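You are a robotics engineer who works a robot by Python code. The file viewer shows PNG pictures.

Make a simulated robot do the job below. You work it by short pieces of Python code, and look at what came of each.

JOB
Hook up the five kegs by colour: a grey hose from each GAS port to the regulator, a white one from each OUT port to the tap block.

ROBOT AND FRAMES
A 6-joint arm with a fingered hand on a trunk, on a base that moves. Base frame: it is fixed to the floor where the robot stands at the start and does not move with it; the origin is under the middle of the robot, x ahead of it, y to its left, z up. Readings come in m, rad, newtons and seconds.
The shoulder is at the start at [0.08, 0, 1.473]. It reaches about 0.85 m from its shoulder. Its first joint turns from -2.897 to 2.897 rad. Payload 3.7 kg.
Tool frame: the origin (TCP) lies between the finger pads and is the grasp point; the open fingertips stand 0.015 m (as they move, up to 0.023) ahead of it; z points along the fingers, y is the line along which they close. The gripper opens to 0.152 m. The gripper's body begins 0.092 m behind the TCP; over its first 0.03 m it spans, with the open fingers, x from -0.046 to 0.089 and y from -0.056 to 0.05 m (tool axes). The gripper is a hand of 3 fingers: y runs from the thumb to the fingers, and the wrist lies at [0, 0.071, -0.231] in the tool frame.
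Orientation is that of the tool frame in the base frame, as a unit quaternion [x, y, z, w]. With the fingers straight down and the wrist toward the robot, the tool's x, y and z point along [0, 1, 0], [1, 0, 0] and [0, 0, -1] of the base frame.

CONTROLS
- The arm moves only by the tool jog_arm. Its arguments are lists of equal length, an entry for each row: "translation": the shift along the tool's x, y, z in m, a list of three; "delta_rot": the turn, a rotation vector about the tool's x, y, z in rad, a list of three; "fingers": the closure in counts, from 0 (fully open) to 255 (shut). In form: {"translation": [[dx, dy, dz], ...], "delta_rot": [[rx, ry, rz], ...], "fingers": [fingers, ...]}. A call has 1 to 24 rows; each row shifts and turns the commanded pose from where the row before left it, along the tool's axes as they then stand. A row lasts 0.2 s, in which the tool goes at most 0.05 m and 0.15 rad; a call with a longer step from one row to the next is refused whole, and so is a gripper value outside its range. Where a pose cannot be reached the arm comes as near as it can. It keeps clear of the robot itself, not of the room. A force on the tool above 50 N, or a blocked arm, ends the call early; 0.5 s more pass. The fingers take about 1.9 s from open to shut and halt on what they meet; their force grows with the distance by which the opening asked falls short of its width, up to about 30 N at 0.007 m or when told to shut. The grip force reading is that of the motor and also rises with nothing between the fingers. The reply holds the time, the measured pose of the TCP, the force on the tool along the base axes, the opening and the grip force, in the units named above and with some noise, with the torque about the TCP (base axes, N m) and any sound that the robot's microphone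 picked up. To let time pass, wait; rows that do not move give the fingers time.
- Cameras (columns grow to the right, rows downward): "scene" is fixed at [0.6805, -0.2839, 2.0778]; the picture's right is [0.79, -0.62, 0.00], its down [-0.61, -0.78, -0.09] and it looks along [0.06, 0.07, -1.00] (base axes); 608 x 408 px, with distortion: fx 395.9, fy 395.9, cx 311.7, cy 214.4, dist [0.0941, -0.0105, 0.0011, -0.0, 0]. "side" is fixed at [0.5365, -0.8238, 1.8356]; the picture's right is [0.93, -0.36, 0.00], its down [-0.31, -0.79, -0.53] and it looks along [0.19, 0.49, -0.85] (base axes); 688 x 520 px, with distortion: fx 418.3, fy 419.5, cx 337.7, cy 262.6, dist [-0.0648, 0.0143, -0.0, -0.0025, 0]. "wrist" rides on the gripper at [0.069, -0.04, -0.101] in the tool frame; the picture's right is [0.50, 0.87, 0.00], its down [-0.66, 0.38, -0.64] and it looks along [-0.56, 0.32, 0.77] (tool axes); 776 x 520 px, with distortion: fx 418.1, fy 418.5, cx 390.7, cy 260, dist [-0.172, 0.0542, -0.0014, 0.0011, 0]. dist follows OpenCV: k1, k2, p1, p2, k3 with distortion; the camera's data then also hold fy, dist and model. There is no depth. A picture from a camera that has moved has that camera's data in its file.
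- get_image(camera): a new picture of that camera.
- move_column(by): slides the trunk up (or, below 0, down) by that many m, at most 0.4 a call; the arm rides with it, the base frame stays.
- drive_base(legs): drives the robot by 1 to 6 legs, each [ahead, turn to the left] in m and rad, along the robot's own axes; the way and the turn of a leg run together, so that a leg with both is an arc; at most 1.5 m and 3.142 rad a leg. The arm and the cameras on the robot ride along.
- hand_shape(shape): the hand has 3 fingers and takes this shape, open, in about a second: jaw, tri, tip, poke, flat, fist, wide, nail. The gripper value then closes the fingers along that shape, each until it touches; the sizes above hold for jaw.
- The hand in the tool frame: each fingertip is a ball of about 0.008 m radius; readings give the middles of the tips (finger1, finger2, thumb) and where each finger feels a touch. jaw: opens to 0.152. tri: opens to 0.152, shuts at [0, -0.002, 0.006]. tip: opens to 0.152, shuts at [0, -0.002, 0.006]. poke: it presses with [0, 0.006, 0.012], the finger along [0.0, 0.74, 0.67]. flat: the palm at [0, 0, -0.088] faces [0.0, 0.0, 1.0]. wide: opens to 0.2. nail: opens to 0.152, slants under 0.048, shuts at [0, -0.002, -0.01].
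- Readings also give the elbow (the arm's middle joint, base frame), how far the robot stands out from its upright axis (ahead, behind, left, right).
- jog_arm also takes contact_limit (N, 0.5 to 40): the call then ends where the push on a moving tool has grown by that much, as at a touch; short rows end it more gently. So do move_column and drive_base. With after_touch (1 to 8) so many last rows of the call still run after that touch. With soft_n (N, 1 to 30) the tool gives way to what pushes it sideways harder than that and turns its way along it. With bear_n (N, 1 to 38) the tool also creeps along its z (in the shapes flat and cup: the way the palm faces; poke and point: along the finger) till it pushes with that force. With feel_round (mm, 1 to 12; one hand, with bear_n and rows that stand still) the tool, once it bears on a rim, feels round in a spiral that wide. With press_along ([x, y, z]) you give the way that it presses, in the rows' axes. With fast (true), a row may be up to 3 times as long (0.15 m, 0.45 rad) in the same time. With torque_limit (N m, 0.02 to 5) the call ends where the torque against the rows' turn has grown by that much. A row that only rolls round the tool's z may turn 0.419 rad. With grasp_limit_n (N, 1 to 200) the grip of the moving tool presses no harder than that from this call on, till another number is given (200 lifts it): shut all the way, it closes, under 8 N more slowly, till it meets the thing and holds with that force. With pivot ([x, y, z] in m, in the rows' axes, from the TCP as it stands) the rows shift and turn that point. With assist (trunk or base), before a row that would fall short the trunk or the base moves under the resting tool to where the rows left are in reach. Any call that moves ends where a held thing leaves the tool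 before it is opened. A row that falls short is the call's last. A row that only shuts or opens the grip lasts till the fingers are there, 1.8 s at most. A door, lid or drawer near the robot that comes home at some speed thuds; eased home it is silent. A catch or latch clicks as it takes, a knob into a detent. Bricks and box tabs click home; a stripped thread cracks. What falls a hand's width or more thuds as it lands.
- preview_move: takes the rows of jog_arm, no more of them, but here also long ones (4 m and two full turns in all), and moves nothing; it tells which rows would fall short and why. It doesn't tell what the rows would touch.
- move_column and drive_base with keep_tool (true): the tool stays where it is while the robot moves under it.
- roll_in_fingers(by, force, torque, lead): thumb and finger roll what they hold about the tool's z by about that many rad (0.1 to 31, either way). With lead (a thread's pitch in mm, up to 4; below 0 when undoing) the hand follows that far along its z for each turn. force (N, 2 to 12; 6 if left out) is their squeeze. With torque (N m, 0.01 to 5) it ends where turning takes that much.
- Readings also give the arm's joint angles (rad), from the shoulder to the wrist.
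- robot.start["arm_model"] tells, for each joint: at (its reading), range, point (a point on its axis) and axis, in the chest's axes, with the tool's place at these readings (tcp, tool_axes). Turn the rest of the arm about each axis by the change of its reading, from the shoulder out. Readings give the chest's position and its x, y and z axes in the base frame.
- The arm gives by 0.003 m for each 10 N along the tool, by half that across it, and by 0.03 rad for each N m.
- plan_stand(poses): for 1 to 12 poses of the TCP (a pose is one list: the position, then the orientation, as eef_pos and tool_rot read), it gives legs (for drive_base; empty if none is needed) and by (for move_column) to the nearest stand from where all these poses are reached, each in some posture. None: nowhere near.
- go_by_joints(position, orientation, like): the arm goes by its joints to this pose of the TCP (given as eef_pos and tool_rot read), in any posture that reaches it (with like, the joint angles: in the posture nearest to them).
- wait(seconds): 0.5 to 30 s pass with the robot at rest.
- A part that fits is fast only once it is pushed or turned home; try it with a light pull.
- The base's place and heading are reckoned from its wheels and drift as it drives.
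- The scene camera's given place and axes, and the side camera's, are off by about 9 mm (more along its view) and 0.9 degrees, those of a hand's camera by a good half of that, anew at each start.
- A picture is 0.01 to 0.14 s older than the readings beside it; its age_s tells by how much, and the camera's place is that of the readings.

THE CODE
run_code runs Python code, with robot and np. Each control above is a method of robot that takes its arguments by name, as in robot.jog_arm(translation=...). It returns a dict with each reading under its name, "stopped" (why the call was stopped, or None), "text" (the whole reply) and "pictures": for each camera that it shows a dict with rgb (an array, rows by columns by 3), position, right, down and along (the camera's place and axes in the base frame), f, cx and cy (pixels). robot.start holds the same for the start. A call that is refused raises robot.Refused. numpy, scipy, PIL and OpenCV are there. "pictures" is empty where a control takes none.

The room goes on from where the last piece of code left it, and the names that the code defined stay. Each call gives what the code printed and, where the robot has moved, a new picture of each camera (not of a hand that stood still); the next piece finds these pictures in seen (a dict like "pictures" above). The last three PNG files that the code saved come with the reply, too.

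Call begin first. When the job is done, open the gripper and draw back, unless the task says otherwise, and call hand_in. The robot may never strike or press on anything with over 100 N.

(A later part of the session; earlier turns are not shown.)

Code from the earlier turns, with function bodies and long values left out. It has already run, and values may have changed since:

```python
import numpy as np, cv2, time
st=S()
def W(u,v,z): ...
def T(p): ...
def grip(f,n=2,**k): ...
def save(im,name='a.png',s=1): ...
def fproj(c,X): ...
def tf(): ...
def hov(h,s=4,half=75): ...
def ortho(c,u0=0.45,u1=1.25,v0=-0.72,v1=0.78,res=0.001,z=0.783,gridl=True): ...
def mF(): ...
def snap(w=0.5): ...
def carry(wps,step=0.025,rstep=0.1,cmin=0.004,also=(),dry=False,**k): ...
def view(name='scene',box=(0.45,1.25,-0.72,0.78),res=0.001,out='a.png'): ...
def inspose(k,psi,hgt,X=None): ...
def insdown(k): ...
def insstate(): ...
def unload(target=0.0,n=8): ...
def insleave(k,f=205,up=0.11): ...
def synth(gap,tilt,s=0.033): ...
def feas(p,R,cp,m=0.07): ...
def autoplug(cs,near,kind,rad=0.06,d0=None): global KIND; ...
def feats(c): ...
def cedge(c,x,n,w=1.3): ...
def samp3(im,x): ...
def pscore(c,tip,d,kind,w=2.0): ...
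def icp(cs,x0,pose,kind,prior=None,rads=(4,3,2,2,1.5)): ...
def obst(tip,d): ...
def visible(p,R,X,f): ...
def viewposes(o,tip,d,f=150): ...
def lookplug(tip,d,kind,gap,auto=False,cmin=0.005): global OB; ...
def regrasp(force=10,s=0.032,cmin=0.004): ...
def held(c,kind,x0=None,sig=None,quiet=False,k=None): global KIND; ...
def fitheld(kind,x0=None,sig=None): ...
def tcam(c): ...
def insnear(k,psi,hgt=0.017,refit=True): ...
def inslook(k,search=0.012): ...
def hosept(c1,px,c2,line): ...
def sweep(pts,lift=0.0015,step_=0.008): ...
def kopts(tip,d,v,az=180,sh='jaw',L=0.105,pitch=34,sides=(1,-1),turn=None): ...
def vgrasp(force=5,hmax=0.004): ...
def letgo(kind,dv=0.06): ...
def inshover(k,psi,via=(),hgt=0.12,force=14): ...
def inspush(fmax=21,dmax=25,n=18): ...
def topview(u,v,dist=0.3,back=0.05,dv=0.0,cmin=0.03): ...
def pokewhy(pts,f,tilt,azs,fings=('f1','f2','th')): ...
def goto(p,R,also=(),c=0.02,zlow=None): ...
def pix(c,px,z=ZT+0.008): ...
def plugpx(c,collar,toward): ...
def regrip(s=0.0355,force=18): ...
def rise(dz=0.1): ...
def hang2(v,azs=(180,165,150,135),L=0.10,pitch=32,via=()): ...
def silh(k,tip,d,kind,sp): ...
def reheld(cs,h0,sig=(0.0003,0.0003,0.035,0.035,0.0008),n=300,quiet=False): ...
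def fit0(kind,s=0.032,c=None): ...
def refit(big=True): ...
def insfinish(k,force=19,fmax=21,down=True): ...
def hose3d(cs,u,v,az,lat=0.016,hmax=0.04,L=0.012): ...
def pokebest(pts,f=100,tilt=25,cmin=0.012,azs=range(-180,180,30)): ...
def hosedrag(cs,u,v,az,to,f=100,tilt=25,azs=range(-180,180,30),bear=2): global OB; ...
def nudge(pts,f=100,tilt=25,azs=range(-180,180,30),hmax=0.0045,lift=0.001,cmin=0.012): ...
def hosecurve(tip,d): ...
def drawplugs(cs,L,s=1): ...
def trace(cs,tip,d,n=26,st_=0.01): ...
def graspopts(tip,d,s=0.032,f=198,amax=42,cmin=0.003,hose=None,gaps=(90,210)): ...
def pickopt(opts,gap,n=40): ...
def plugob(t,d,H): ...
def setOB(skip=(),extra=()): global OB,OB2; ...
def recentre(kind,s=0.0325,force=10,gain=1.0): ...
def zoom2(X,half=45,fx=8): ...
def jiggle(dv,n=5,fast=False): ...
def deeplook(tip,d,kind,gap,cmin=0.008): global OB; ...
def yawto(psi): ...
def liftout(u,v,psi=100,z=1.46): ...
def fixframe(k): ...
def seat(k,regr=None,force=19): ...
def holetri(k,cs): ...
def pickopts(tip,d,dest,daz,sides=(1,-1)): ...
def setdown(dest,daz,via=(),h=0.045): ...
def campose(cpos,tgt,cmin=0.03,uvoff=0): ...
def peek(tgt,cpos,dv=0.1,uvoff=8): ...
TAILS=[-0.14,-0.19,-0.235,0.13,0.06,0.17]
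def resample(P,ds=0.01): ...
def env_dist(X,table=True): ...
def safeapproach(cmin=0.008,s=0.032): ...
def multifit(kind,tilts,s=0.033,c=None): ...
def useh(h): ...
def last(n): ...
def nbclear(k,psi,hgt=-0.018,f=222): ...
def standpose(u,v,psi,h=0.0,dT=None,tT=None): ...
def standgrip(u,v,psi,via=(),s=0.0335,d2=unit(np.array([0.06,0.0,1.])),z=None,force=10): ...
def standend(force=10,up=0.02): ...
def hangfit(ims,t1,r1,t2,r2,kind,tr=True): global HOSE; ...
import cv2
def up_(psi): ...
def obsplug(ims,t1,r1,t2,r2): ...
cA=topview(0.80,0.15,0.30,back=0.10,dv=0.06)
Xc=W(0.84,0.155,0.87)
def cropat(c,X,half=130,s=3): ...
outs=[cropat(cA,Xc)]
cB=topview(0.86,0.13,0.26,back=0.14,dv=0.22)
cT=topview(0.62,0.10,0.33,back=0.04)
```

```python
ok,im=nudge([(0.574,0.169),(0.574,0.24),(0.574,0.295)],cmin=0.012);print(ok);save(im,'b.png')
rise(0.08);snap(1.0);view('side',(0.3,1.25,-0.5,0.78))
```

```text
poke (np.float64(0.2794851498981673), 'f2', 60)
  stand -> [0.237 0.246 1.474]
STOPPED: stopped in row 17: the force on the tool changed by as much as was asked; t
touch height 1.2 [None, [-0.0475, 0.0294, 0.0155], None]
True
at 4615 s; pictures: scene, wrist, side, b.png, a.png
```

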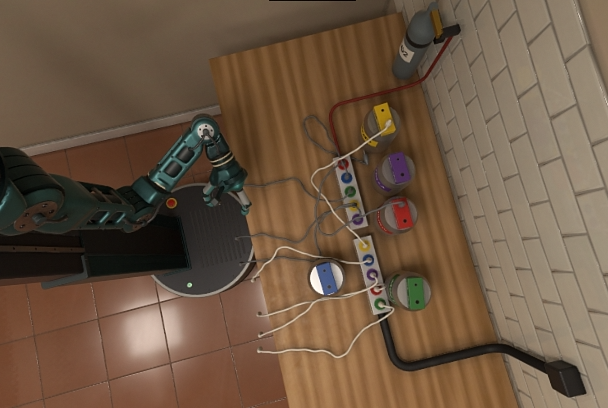

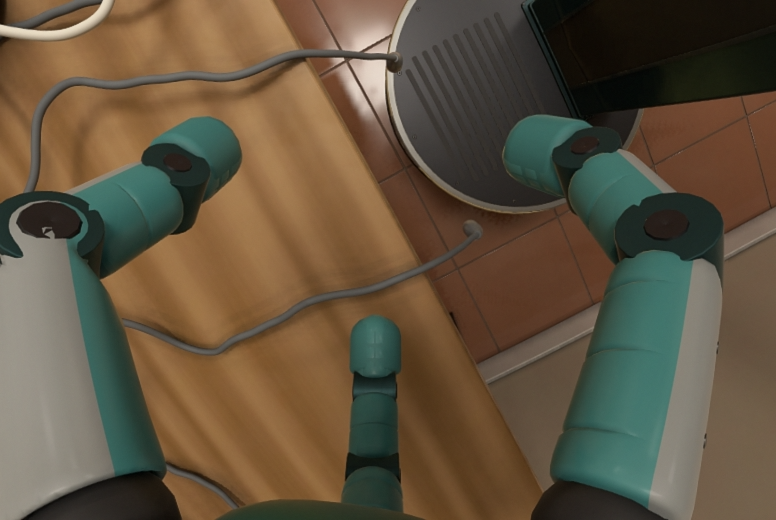

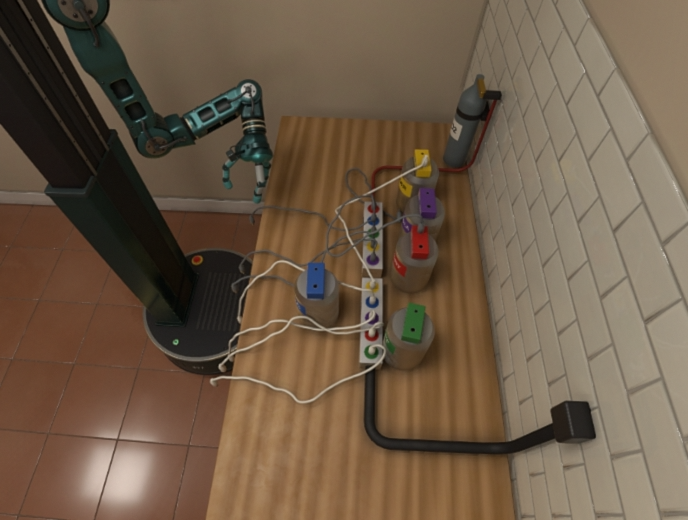

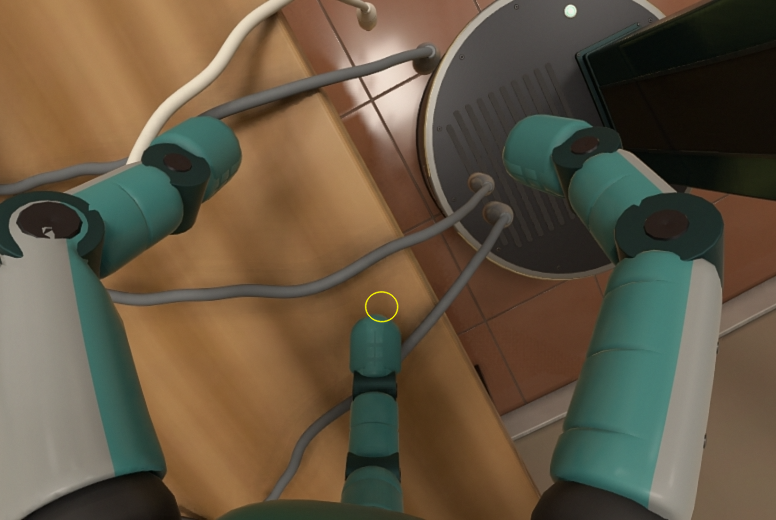

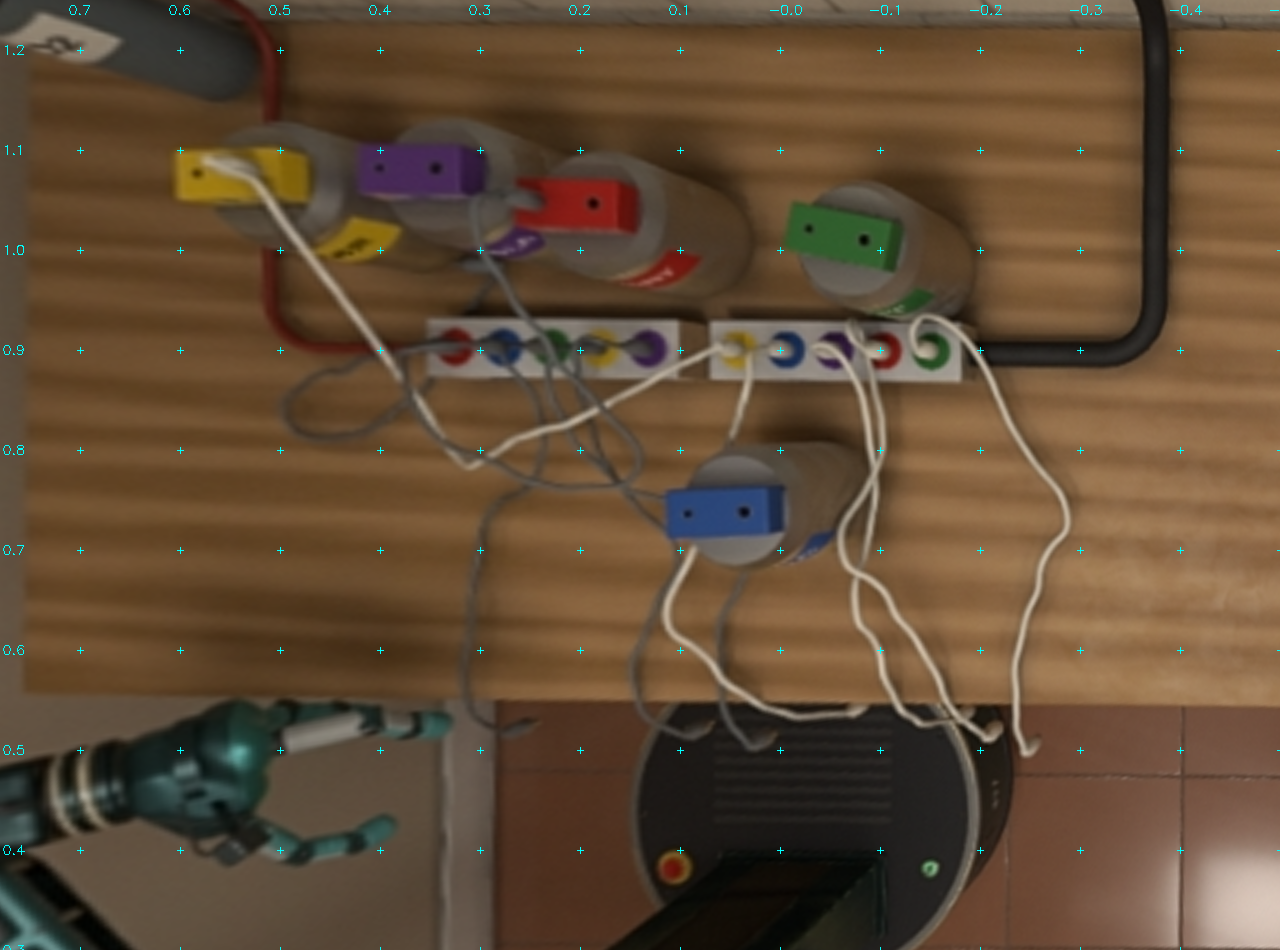

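```python
TAILS[:]=[-0.14,-0.19,-0.235,0.02,0.07,0.15,0.32];setOB()
grip(0,3)
ims=list(peek(W(0.51,0.31,0.72),W(0.27,0.27,0.83)))
save(np.hstack([c['rgb'] for c in ims]),'a.png');print([T(c['position']).round(3) for c in ims],T(st.cp));print([T(st.p+st.R@t).round(3) for t in st.c['tips']])
```

```text
stand -> [0.044 0.251 1.473]
[array([0.27, 0.27, 0.83]), array([0.27 , 0.369, 0.83 ])] [0.0449 0.2495 1.4726]
[array([0.394, 0.425, 0.839]), array([0.452, 0.317, 0.762]), array([0.339, 0.393, 0.707])]
at 4631 s; pictures: scene, wrist, side, a.png
```

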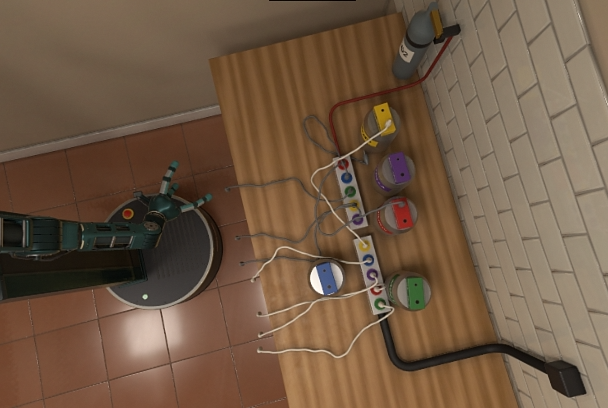

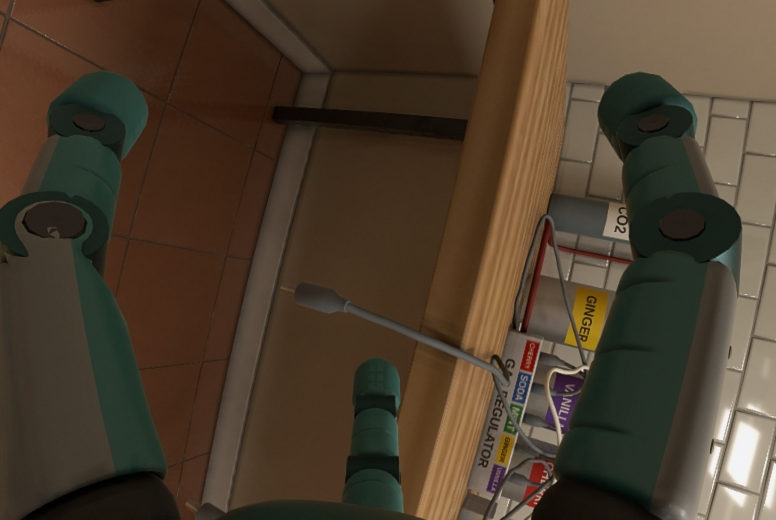

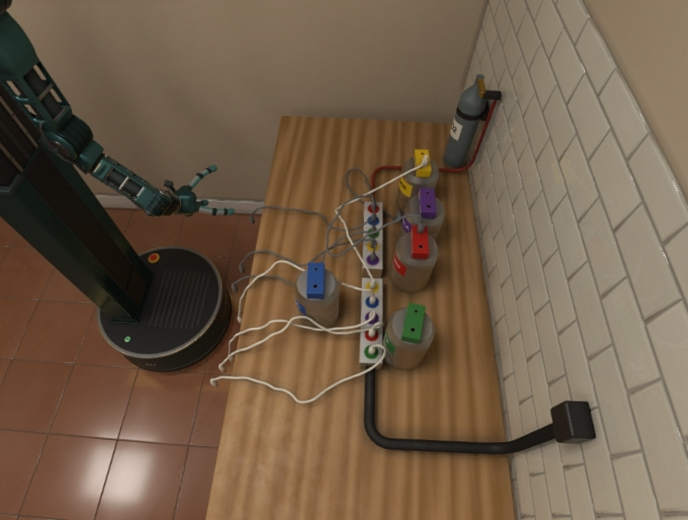

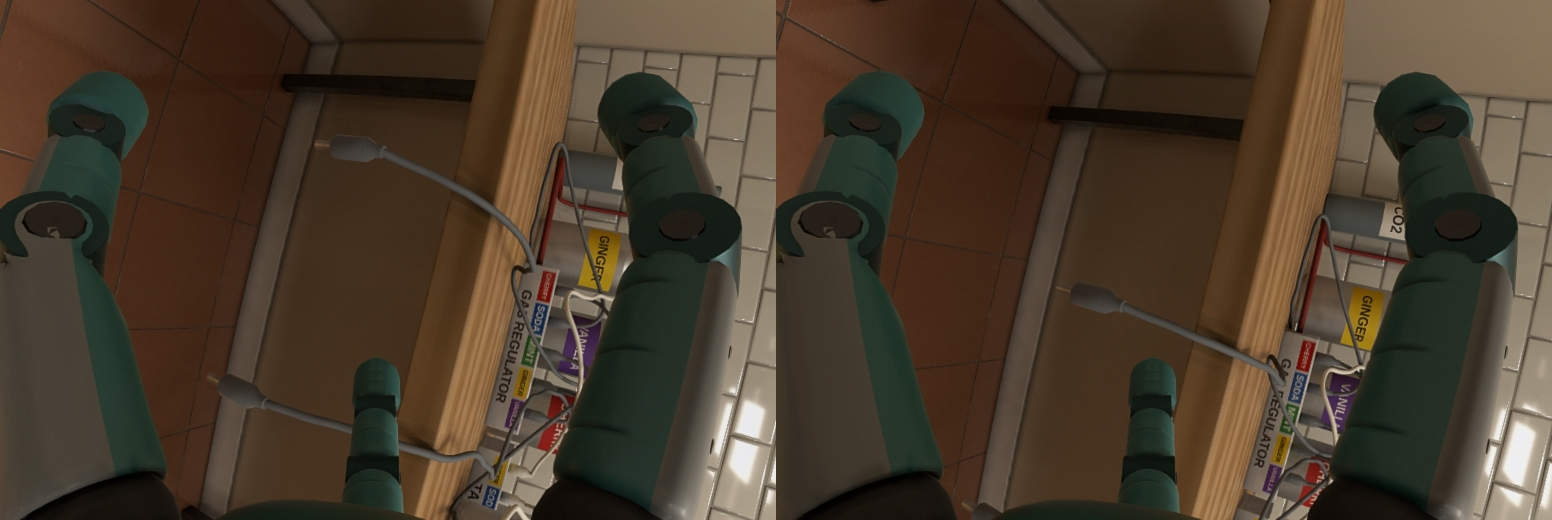

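```python
tH,dH=hangfit(ims,(315,144),(386,152),(281,289),(348,307),'g')
TAILS[:]=[-0.14,-0.19,-0.235,0.02,0.07,0.15];setOB()
G=graspopts(tH,dH,cmin=.008)
for gap in (90,210): pickopt(G,gap)
def takehang(tH,dH,kind,gap,cmin=.008,force=9,s=0.032):
    rise(0.04)
    im=lookplug(tH,dH,kind,gap,cmin=cmin)
    safeapproach(cmin=cmin)
    ok=regrasp(force,s=s,cmin=cmin);print('grasp',ok)
    if not ok: save(im,'b.png');return False
    fit0(kind);x=st.h['x']
    if np.hypot(x[0],x[1]+0.0005)>0.0016 or not 0.0305<x[4]<0.0338: recentre(kind,0.032,force=force)
    h=hov(st.h,s=3,half=60);save(np.hstack([im,h]) if im.shape[0]==h.shape[0] else h,'b.png');tf();return True
ok=takehang(tH,dH,'g',90)
```

```text
tri [0.498 0.336 0.664] 0.0000 0.0007 len 0.051
fit score 0.79 rms 0.31 n 154 tip [0.5026 0.3379 0.6623] az 47.6 el -88.7 moved [ 4.2  1.9 -2.1]
gap 90 a 7 ro 15 gapaz -1 clr 12.6 other 124.1 stand [0.24 0.25 1.47] q [-0.3   0.11  0.72  0.25 -1.4   0.14]
gap 210 a 7 ro 15 gapaz -1 clr 12.6 other 116.5 stand [0.16 0.25 1.47] q [-0.58  0.13  0.67 -0.88 -0.92 -0.88]
gap 90 a 7 ro 15 gapaz -1 clr 12.6 other 124.1 stand [0.24 0.25 1.47] q [-0.3   0.11  0.72  0.25 -1.4   0.14]
  stand -> [0.118 0.247 1.422]
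fit score 0.44 rms 0.41 n 203 tip [0.5017 0.3375 0.6622] az -31.0 el -89.4 moved [-0.8 -0.4 -0.1]
direct clearance 19.3
a 7 ro 15 clr 13.8
  f 255 r [14.6 14.6 12. ] z [5.8 5.3 5.6] open 0.0121 gf 5.6 touch [[0.0077, 0.004, 0.0057], [-0.0056, 0.0055, 0.005], [0.0011, -0.0058, 0.0067]] F [-0.2 -0.1  0. ]
cage centre [0.7 1.8] R 7.7 gaps [105. 131. 124.] gf 9.3
grasp True
reheld: sc 53.8 rms 0.50 n 117 pin 25 centre 0.2 1.9 tilt 3.6 -7.0 s 33.4 moved [ 0. -0. -0.]
cage centre [-0.7  1.8] R 7.5 gaps [116. 138. 106.] gf 8.9
reheld: sc 54.0 rms 0.47 n 106 pin 25 centre -1.9 1.9 tilt 4.1 -3.4 s 34.2 moved [ 0. -0.  0.]
  f 255 r [13.  16.2 11.7] z [5.3 6.  5.8] open 0.0114 gf 9.1 touch [[0.006, 0.0053, 0.0067], [-0.0084, 0.0042, 0.0044], [-0.0009, -0.0061, 0.0059]] F [ 0.5 -0.1 -0.3]
at 4675 s; pictures: scene, wrist, side, a.png, b.png
```

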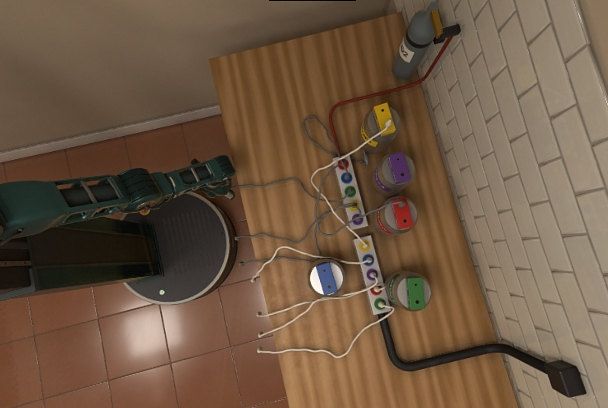

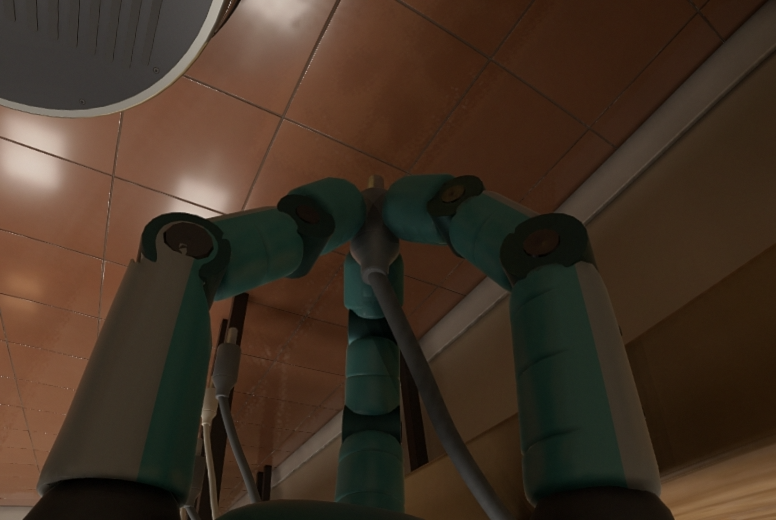

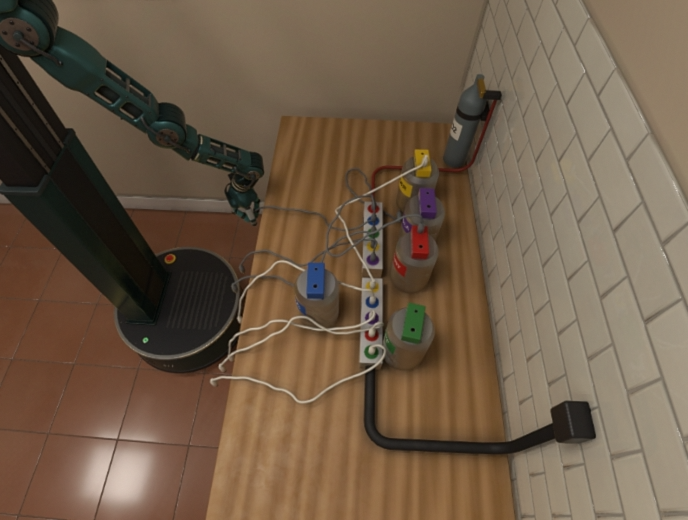

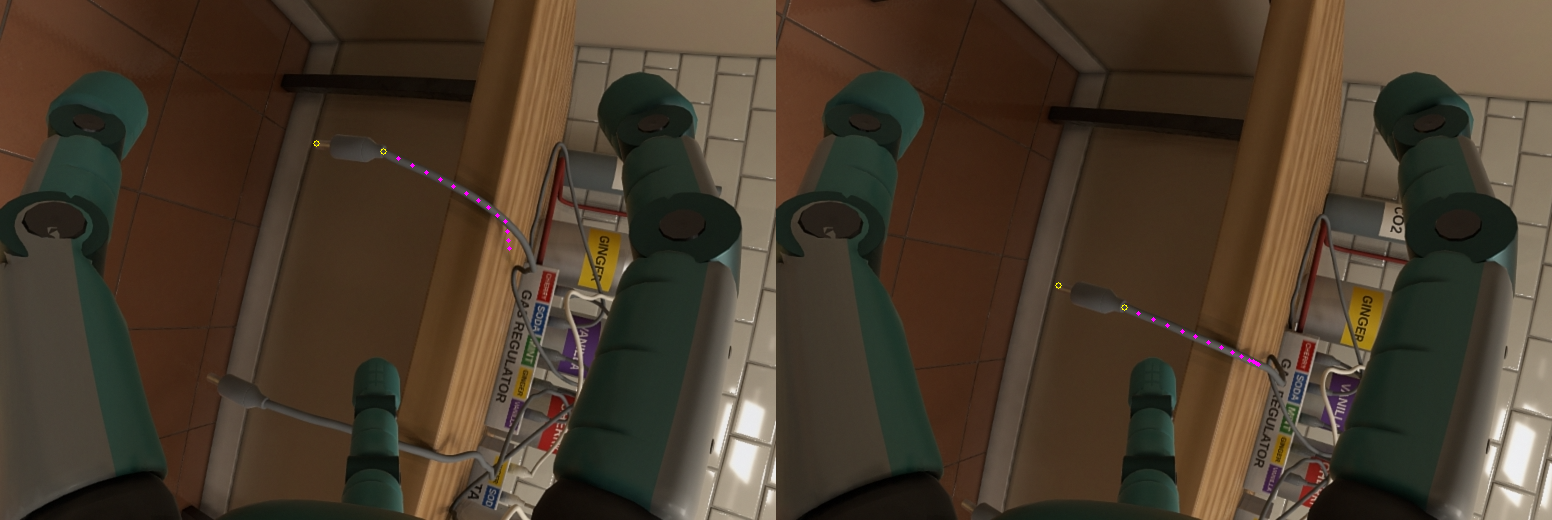

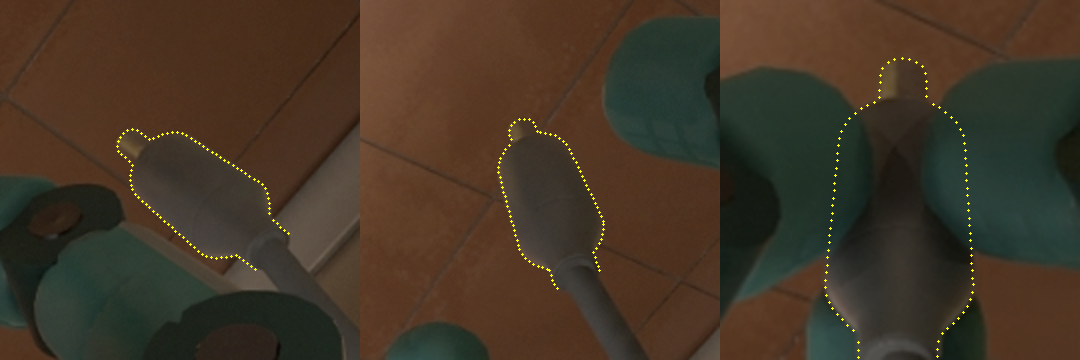

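```python
g=recentre('g',0.032,force=9,gain=1.0);save(hov(st.h),'a.png');tf()
```

```text
cage centre [1.5 1.9] R 7.6 gaps [113. 149.  98.] gf 8.9
reheld: sc 53.3 rms 0.51 n 114 pin 25 centre 1.1 1.0 tilt 5.4 -2.7 s 32.7 moved [ 0. -0. -0.]
  f 255 r [15.5 13.5 12.8] z [5.4 5.6 5.7] open 0.0124 gf 6.1 touch [[0.009, 0.0036, 0.0053], [-0.0059, 0.0037, 0.0055], [-0.0006, -0.007, 0.006]] F [-0.6  0.2  0.1]
at 4684 s; pictures: scene, wrist, side, a.png
```

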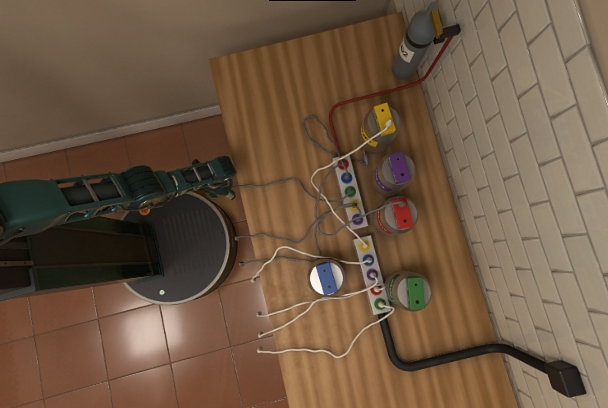

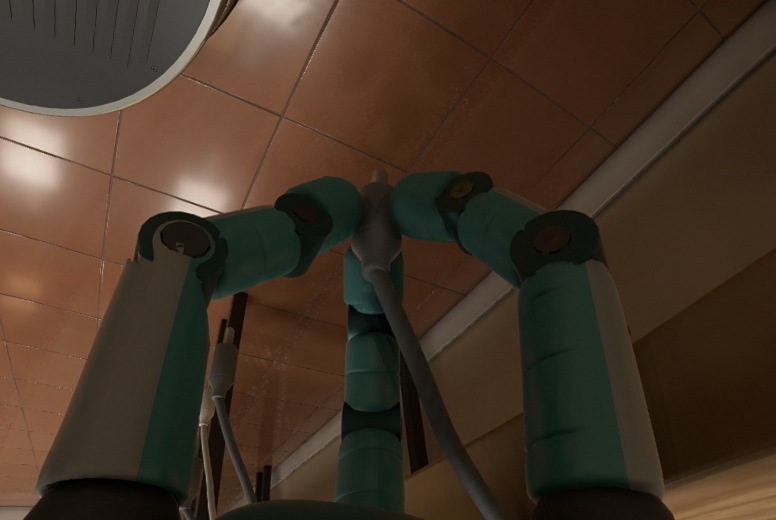

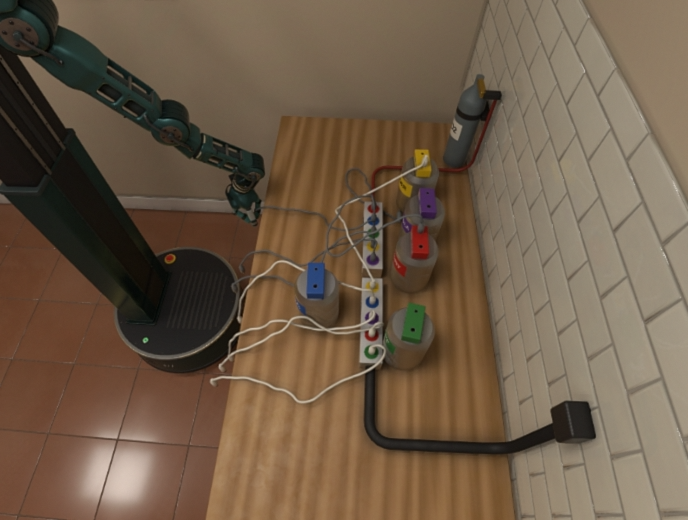

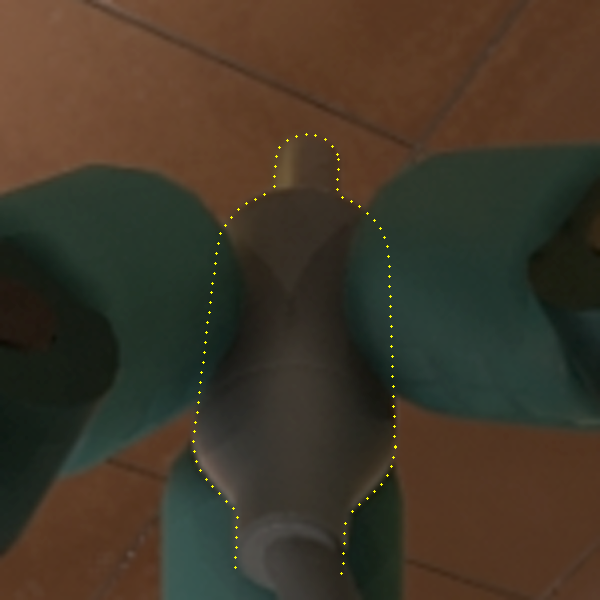

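```python
HOSE=None;print(last('carry'))
wp=[(W(0.485,0.34,0.76),st.R),(W(0.49,0.34,0.85),up_(-25)),(W(0.60,0.32,0.94),up_(-80)),(W(0.74,0.28,1.03),up_(-130))]
try:
    ok=carry(wp,step=0.025);print(ok);tf();snap();refit();save(hov(st.h),'b.png');view('side',(0.3,1.25,-0.5,0.78))
except Exception as e: print(e)
```

```text
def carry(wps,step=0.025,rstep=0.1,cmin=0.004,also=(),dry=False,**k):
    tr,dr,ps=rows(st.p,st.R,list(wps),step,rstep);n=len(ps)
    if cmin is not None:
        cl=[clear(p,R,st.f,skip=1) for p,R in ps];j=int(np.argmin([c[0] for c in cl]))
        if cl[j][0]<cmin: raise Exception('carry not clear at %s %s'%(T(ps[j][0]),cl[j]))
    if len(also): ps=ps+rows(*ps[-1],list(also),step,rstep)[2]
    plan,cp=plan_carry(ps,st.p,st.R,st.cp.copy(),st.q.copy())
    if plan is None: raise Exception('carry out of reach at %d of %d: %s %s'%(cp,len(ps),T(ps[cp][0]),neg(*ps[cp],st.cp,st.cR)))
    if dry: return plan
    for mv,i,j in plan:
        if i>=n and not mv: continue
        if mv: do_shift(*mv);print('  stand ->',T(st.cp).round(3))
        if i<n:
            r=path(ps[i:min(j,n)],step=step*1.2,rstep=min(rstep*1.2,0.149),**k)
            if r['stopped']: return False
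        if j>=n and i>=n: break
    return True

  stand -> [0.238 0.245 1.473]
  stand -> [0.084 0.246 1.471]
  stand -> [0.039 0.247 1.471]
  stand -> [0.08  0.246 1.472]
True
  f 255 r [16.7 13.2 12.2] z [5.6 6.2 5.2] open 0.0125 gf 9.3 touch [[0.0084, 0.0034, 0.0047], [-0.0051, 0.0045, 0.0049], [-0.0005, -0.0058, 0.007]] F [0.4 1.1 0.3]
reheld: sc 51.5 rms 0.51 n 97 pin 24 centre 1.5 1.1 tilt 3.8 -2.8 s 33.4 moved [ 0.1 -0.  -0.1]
at 4706 s; pictures: scene, wrist, side, b.png, a.png
```

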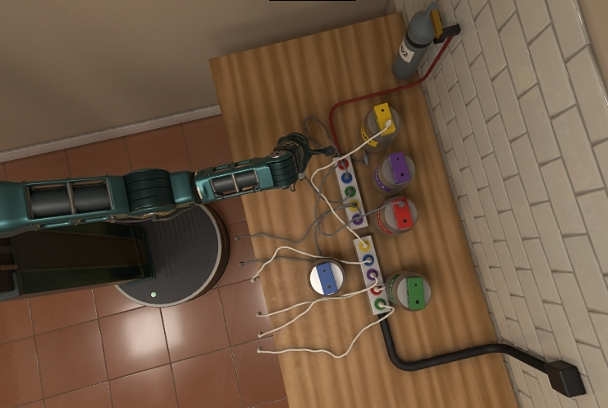

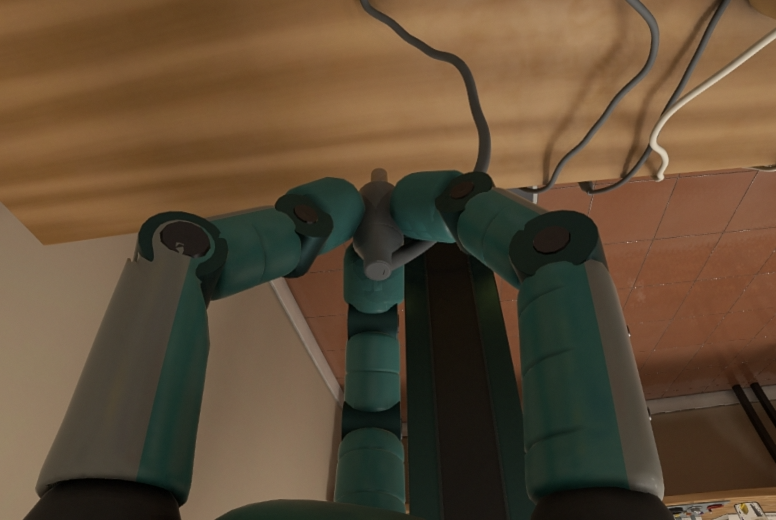

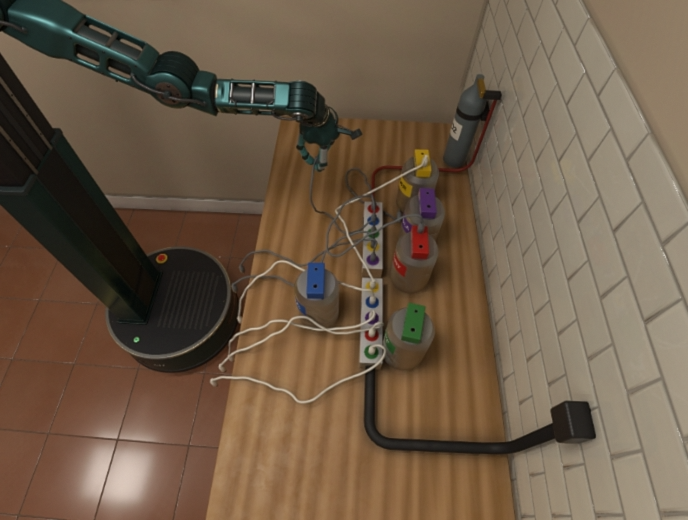

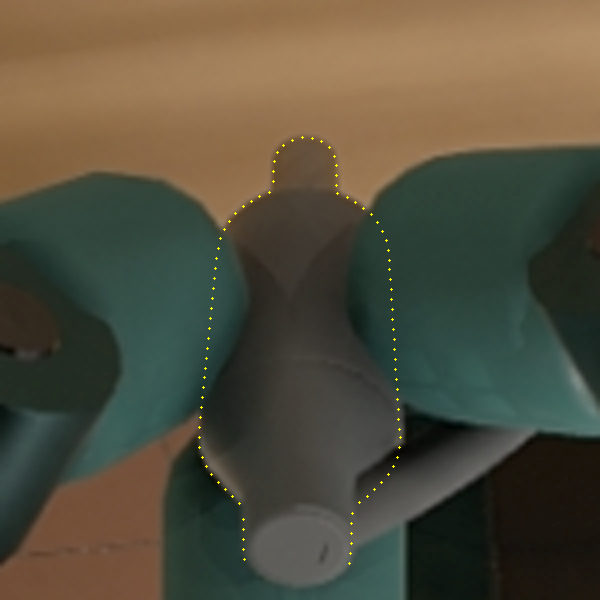

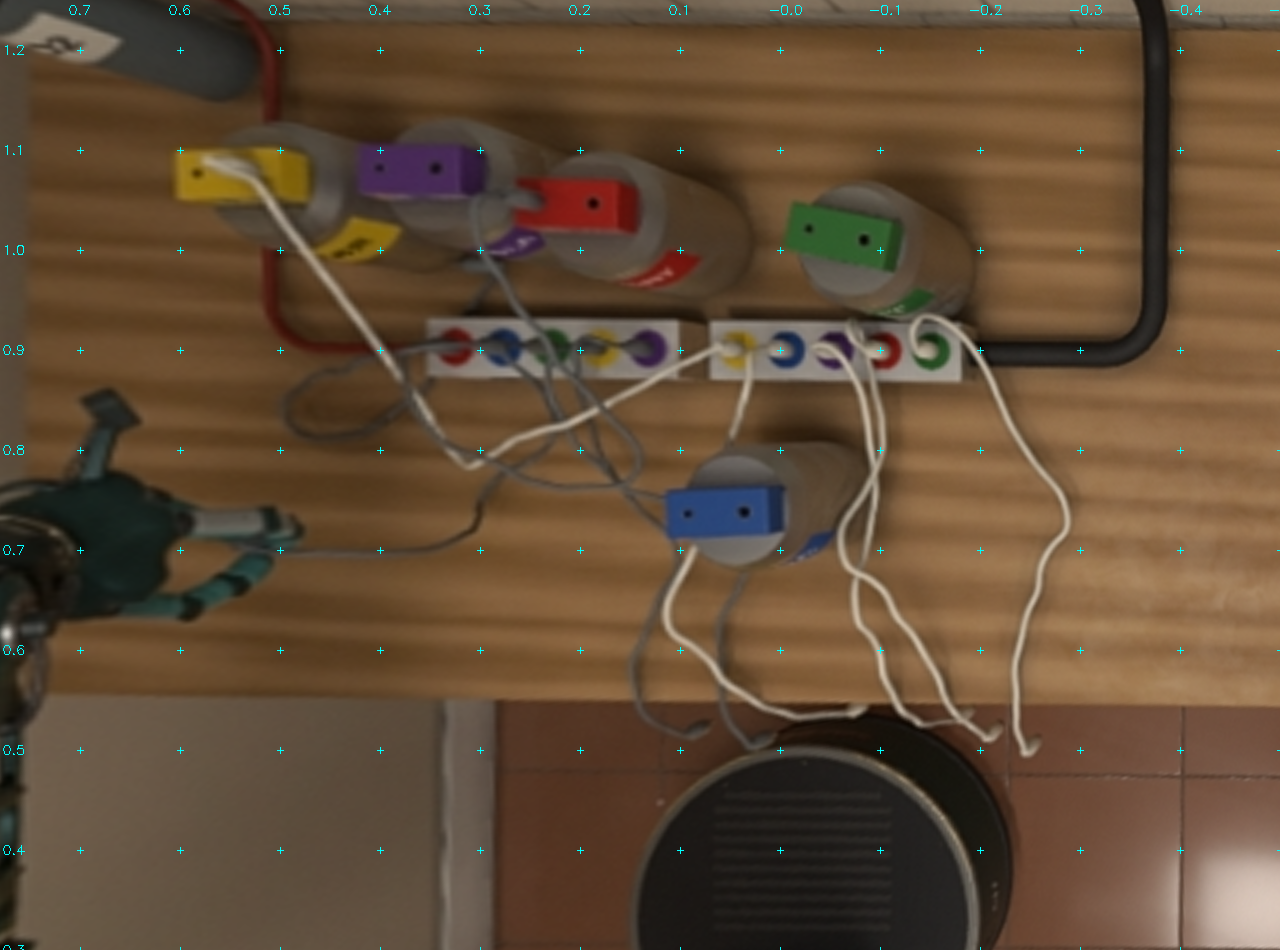

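```python
def tokeg(k,psi,via,hgt=0.05,force=10,lim=2.5):
    F0=mF();p,R=inspose(k,psi,hgt)
    ok=carry(list(via)+[(p,R)],step=0.02,also=[inspose(k,psi,-0.045)],contact_limit=lim)
    snap();print('carried',ok,'pull',(mF()-F0).round(1),T(st.p).round(3));tf()
    if not ok: return None
    refit();st.cA=st.c
    return inshover(k,psi,hgt=hgt-0.005,force=force)
print(nbclear('P1',-160))
im=tokeg('P1',-160,[(W(0.86,0.25,1.07),up_(-150)),(W(0.95,0.24,1.08),up_(-160))])
if im is not None: save(im,'b.png')
view('side',(0.3,1.25,-0.5,0.78))
```

```text
[(np.float64(65.3), 'Y2'), (np.float64(68.3), 'R1')]
  stand -> [0.394 0.243 1.472]
carried True pull [-0.1  0.3 -0.4] [1.035 0.231 1.065]
  f 255 r [16.7 13.2 12.2] z [5.6 6.2 5.2] open 0.0125 gf 9.3 touch [[0.0092, 0.0039, 0.0047], [-0.0048, 0.0035, 0.0049], [0.0003, -0.0053, 0.0058]] F [ 0.3  0.1 -0.6]
reheld: sc 52.5 rms 0.48 n 91 pin 19 centre 1.8 1.5 tilt 2.6 -3.1 s 34.6 moved [-0.1 -0.2 -0.1]
reheld: sc 50.6 rms 0.43 n 92 pin 16 centre 1.8 1.5 tilt 2.8 -2.8 s 34.5 moved [ 0.2  0.3 -0.1]
hole q 0.73 off nominal [ 0.7 -1.7  0. ] tip-hole [-1.3  1.8 27.4]
reheld: sc 48.7 rms 0.50 n 102 pin 22 centre 2.2 1.1 tilt 1.8 -2.9 s 33.4 moved [-0.2 -0.4 -1.1]
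hole q 0.73 off nominal [ 0.7 -2.   0. ] tip-hole [ 0.4  0.9 17.5]
at 4732 s; pictures: scene, wrist, side, b.png, a.png
```

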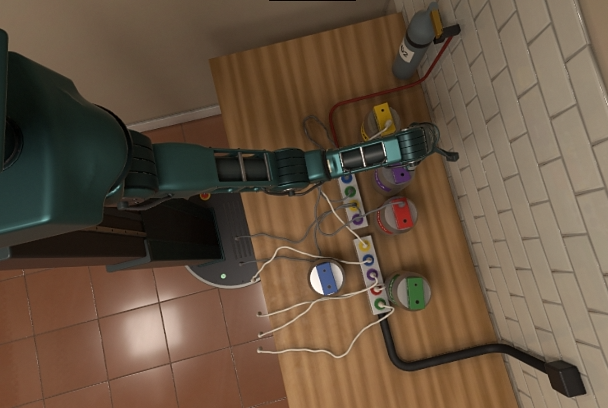

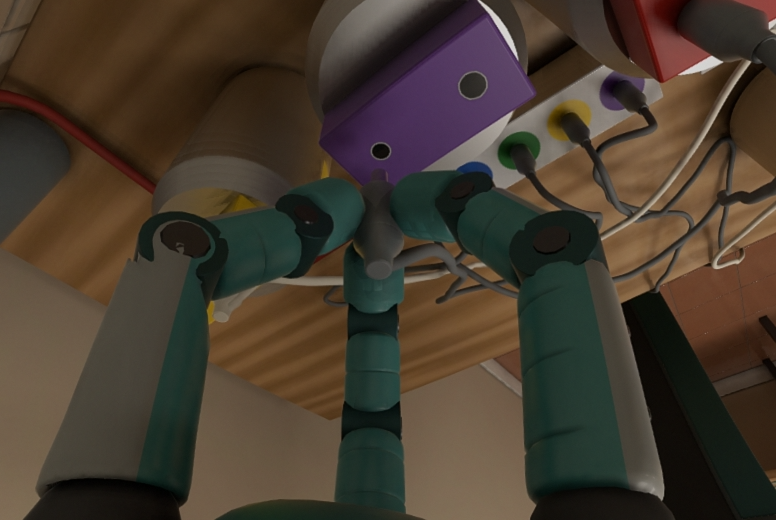

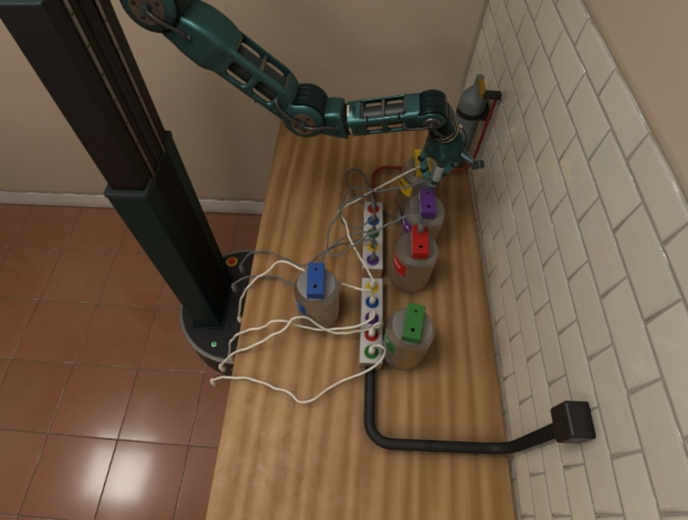

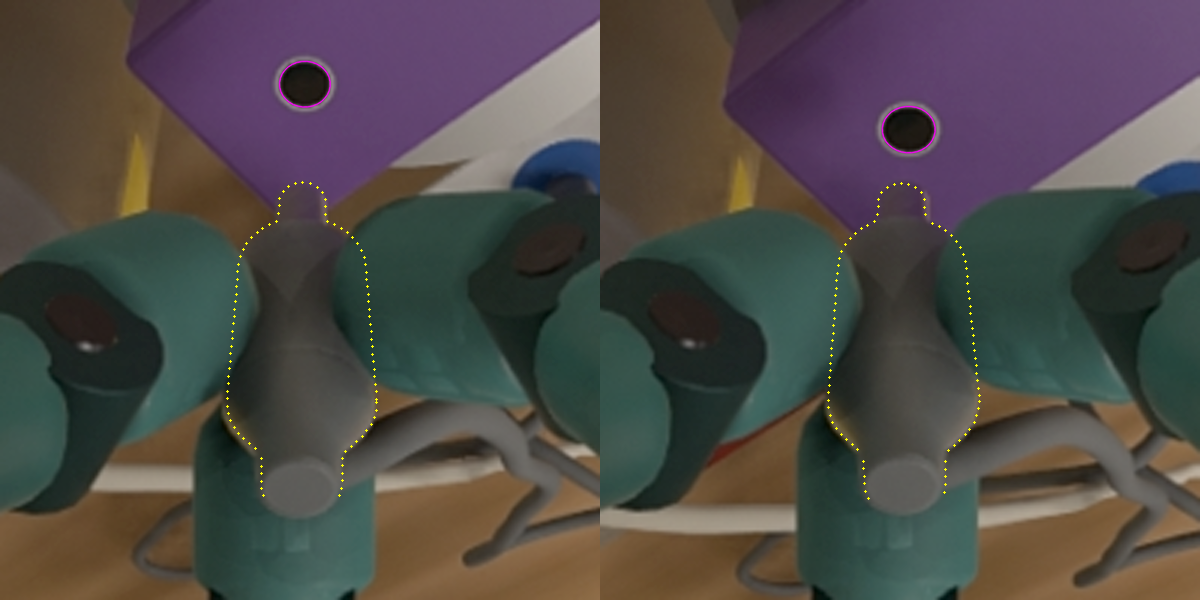

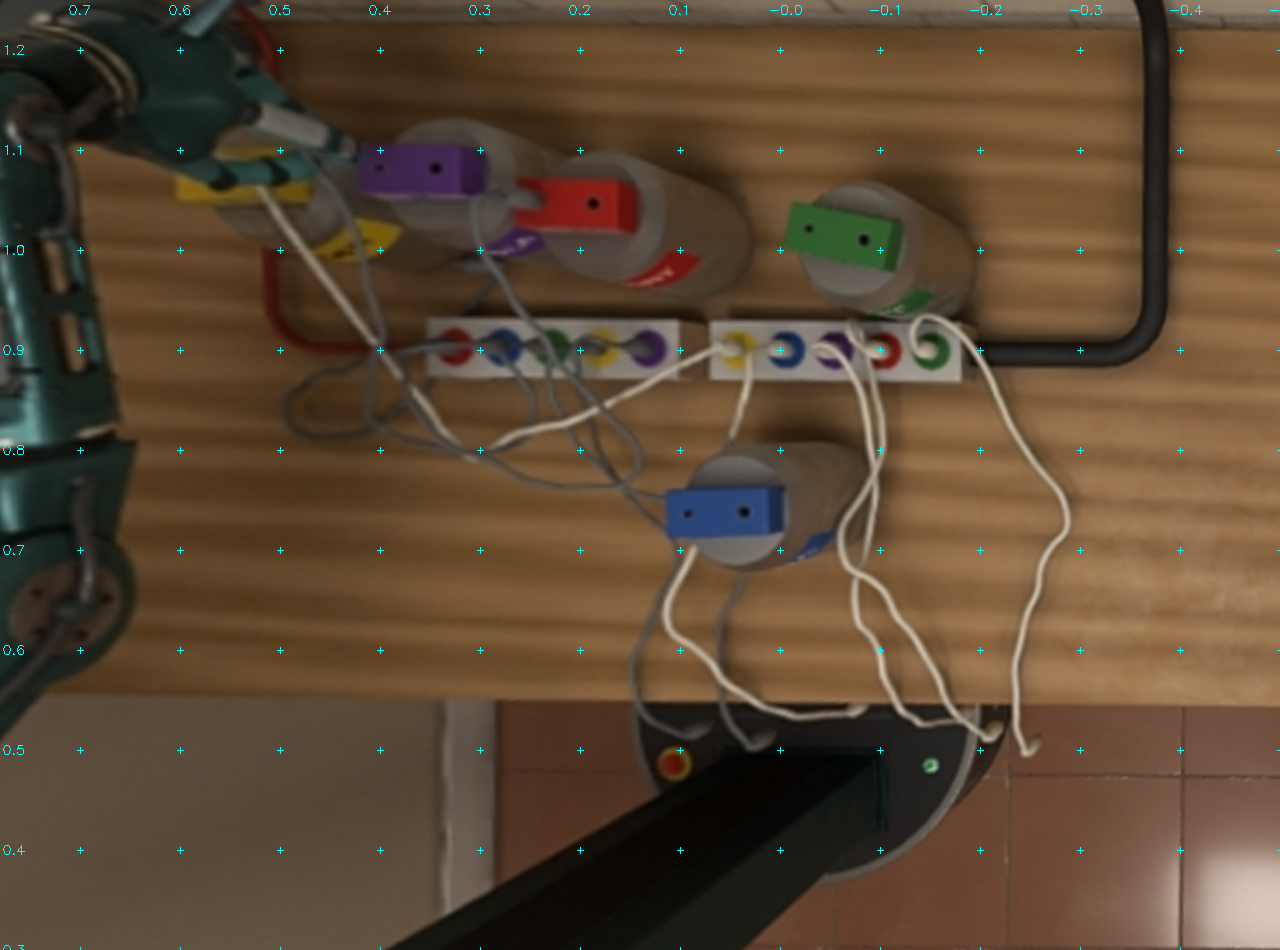

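```python
def finish(k,f=205,up=0.11):
    ok=seat(k);print('seated',ok)
    if ok: fixframe(k);insleave(k,f=f,up=up);setOB()
    return ok
ok=finish('P1')
view('side',(0.3,1.25,-0.5,0.78))
```

```text
left [-0.5  0.7  0.2]
STOPPED: stopped in row 9: the force on the tool changed by as much as was asked; th
tip-hole [ 0.6  0.4 -4.5] F [-0.8  0.8  1.3] touch [[9.0, 4.9, 5.6], [-5.3, 4.5, 5.1], [-0.1, -5.5, 5.2]]
7.0:2(1) 7.5:2(1) 7.1:3(2) 7.6:5(1) 9.6:6(1) 9.9:7(2)
tip-hole [ 0.6  0.4 -9.7] F [-1.1  1.6  7.2] touch [[8.6, 4.2, 5.2], [-4.7, 5.7, 4.7], [0.3, -6.4, 4.8]]
  >> heard: snap
12.1:6(2) 12.6:7(2) 12.9:9(2) 13.1:11(2) 13.5:11(2) 15.1:12(2) 16.0:14(3) 16.4:15(3) 20.3:12(2) 20.4:14(3) 20.5:15(2)
tip-hole [ -0.7   2.4 -21.1] F [-1.8  0.9 14.9] touch [[9.6, 5.0, 4.0], [-4.1, 5.2, 5.6], [1.2, -4.7, 4.7]]
seated True
  unload depth 19.8 F [-0.  -0.1  0.8]
  unload depth 19.2 F [ 1.2  0.5 -3.3]
  unload depth 19.4 F [ 0.  -0.2 -0.2]
pull test ok ['P1', 'R1', 'Rblue', 'Rgreen', 'Rpurple', 'Rred', 'Ryellow', 'Tblue', 'Tgreen', 'Tpurple', 'Tred', 'Tyellow', 'Y2']
at 4770 s; pictures: scene, wrist, side, a.png
```

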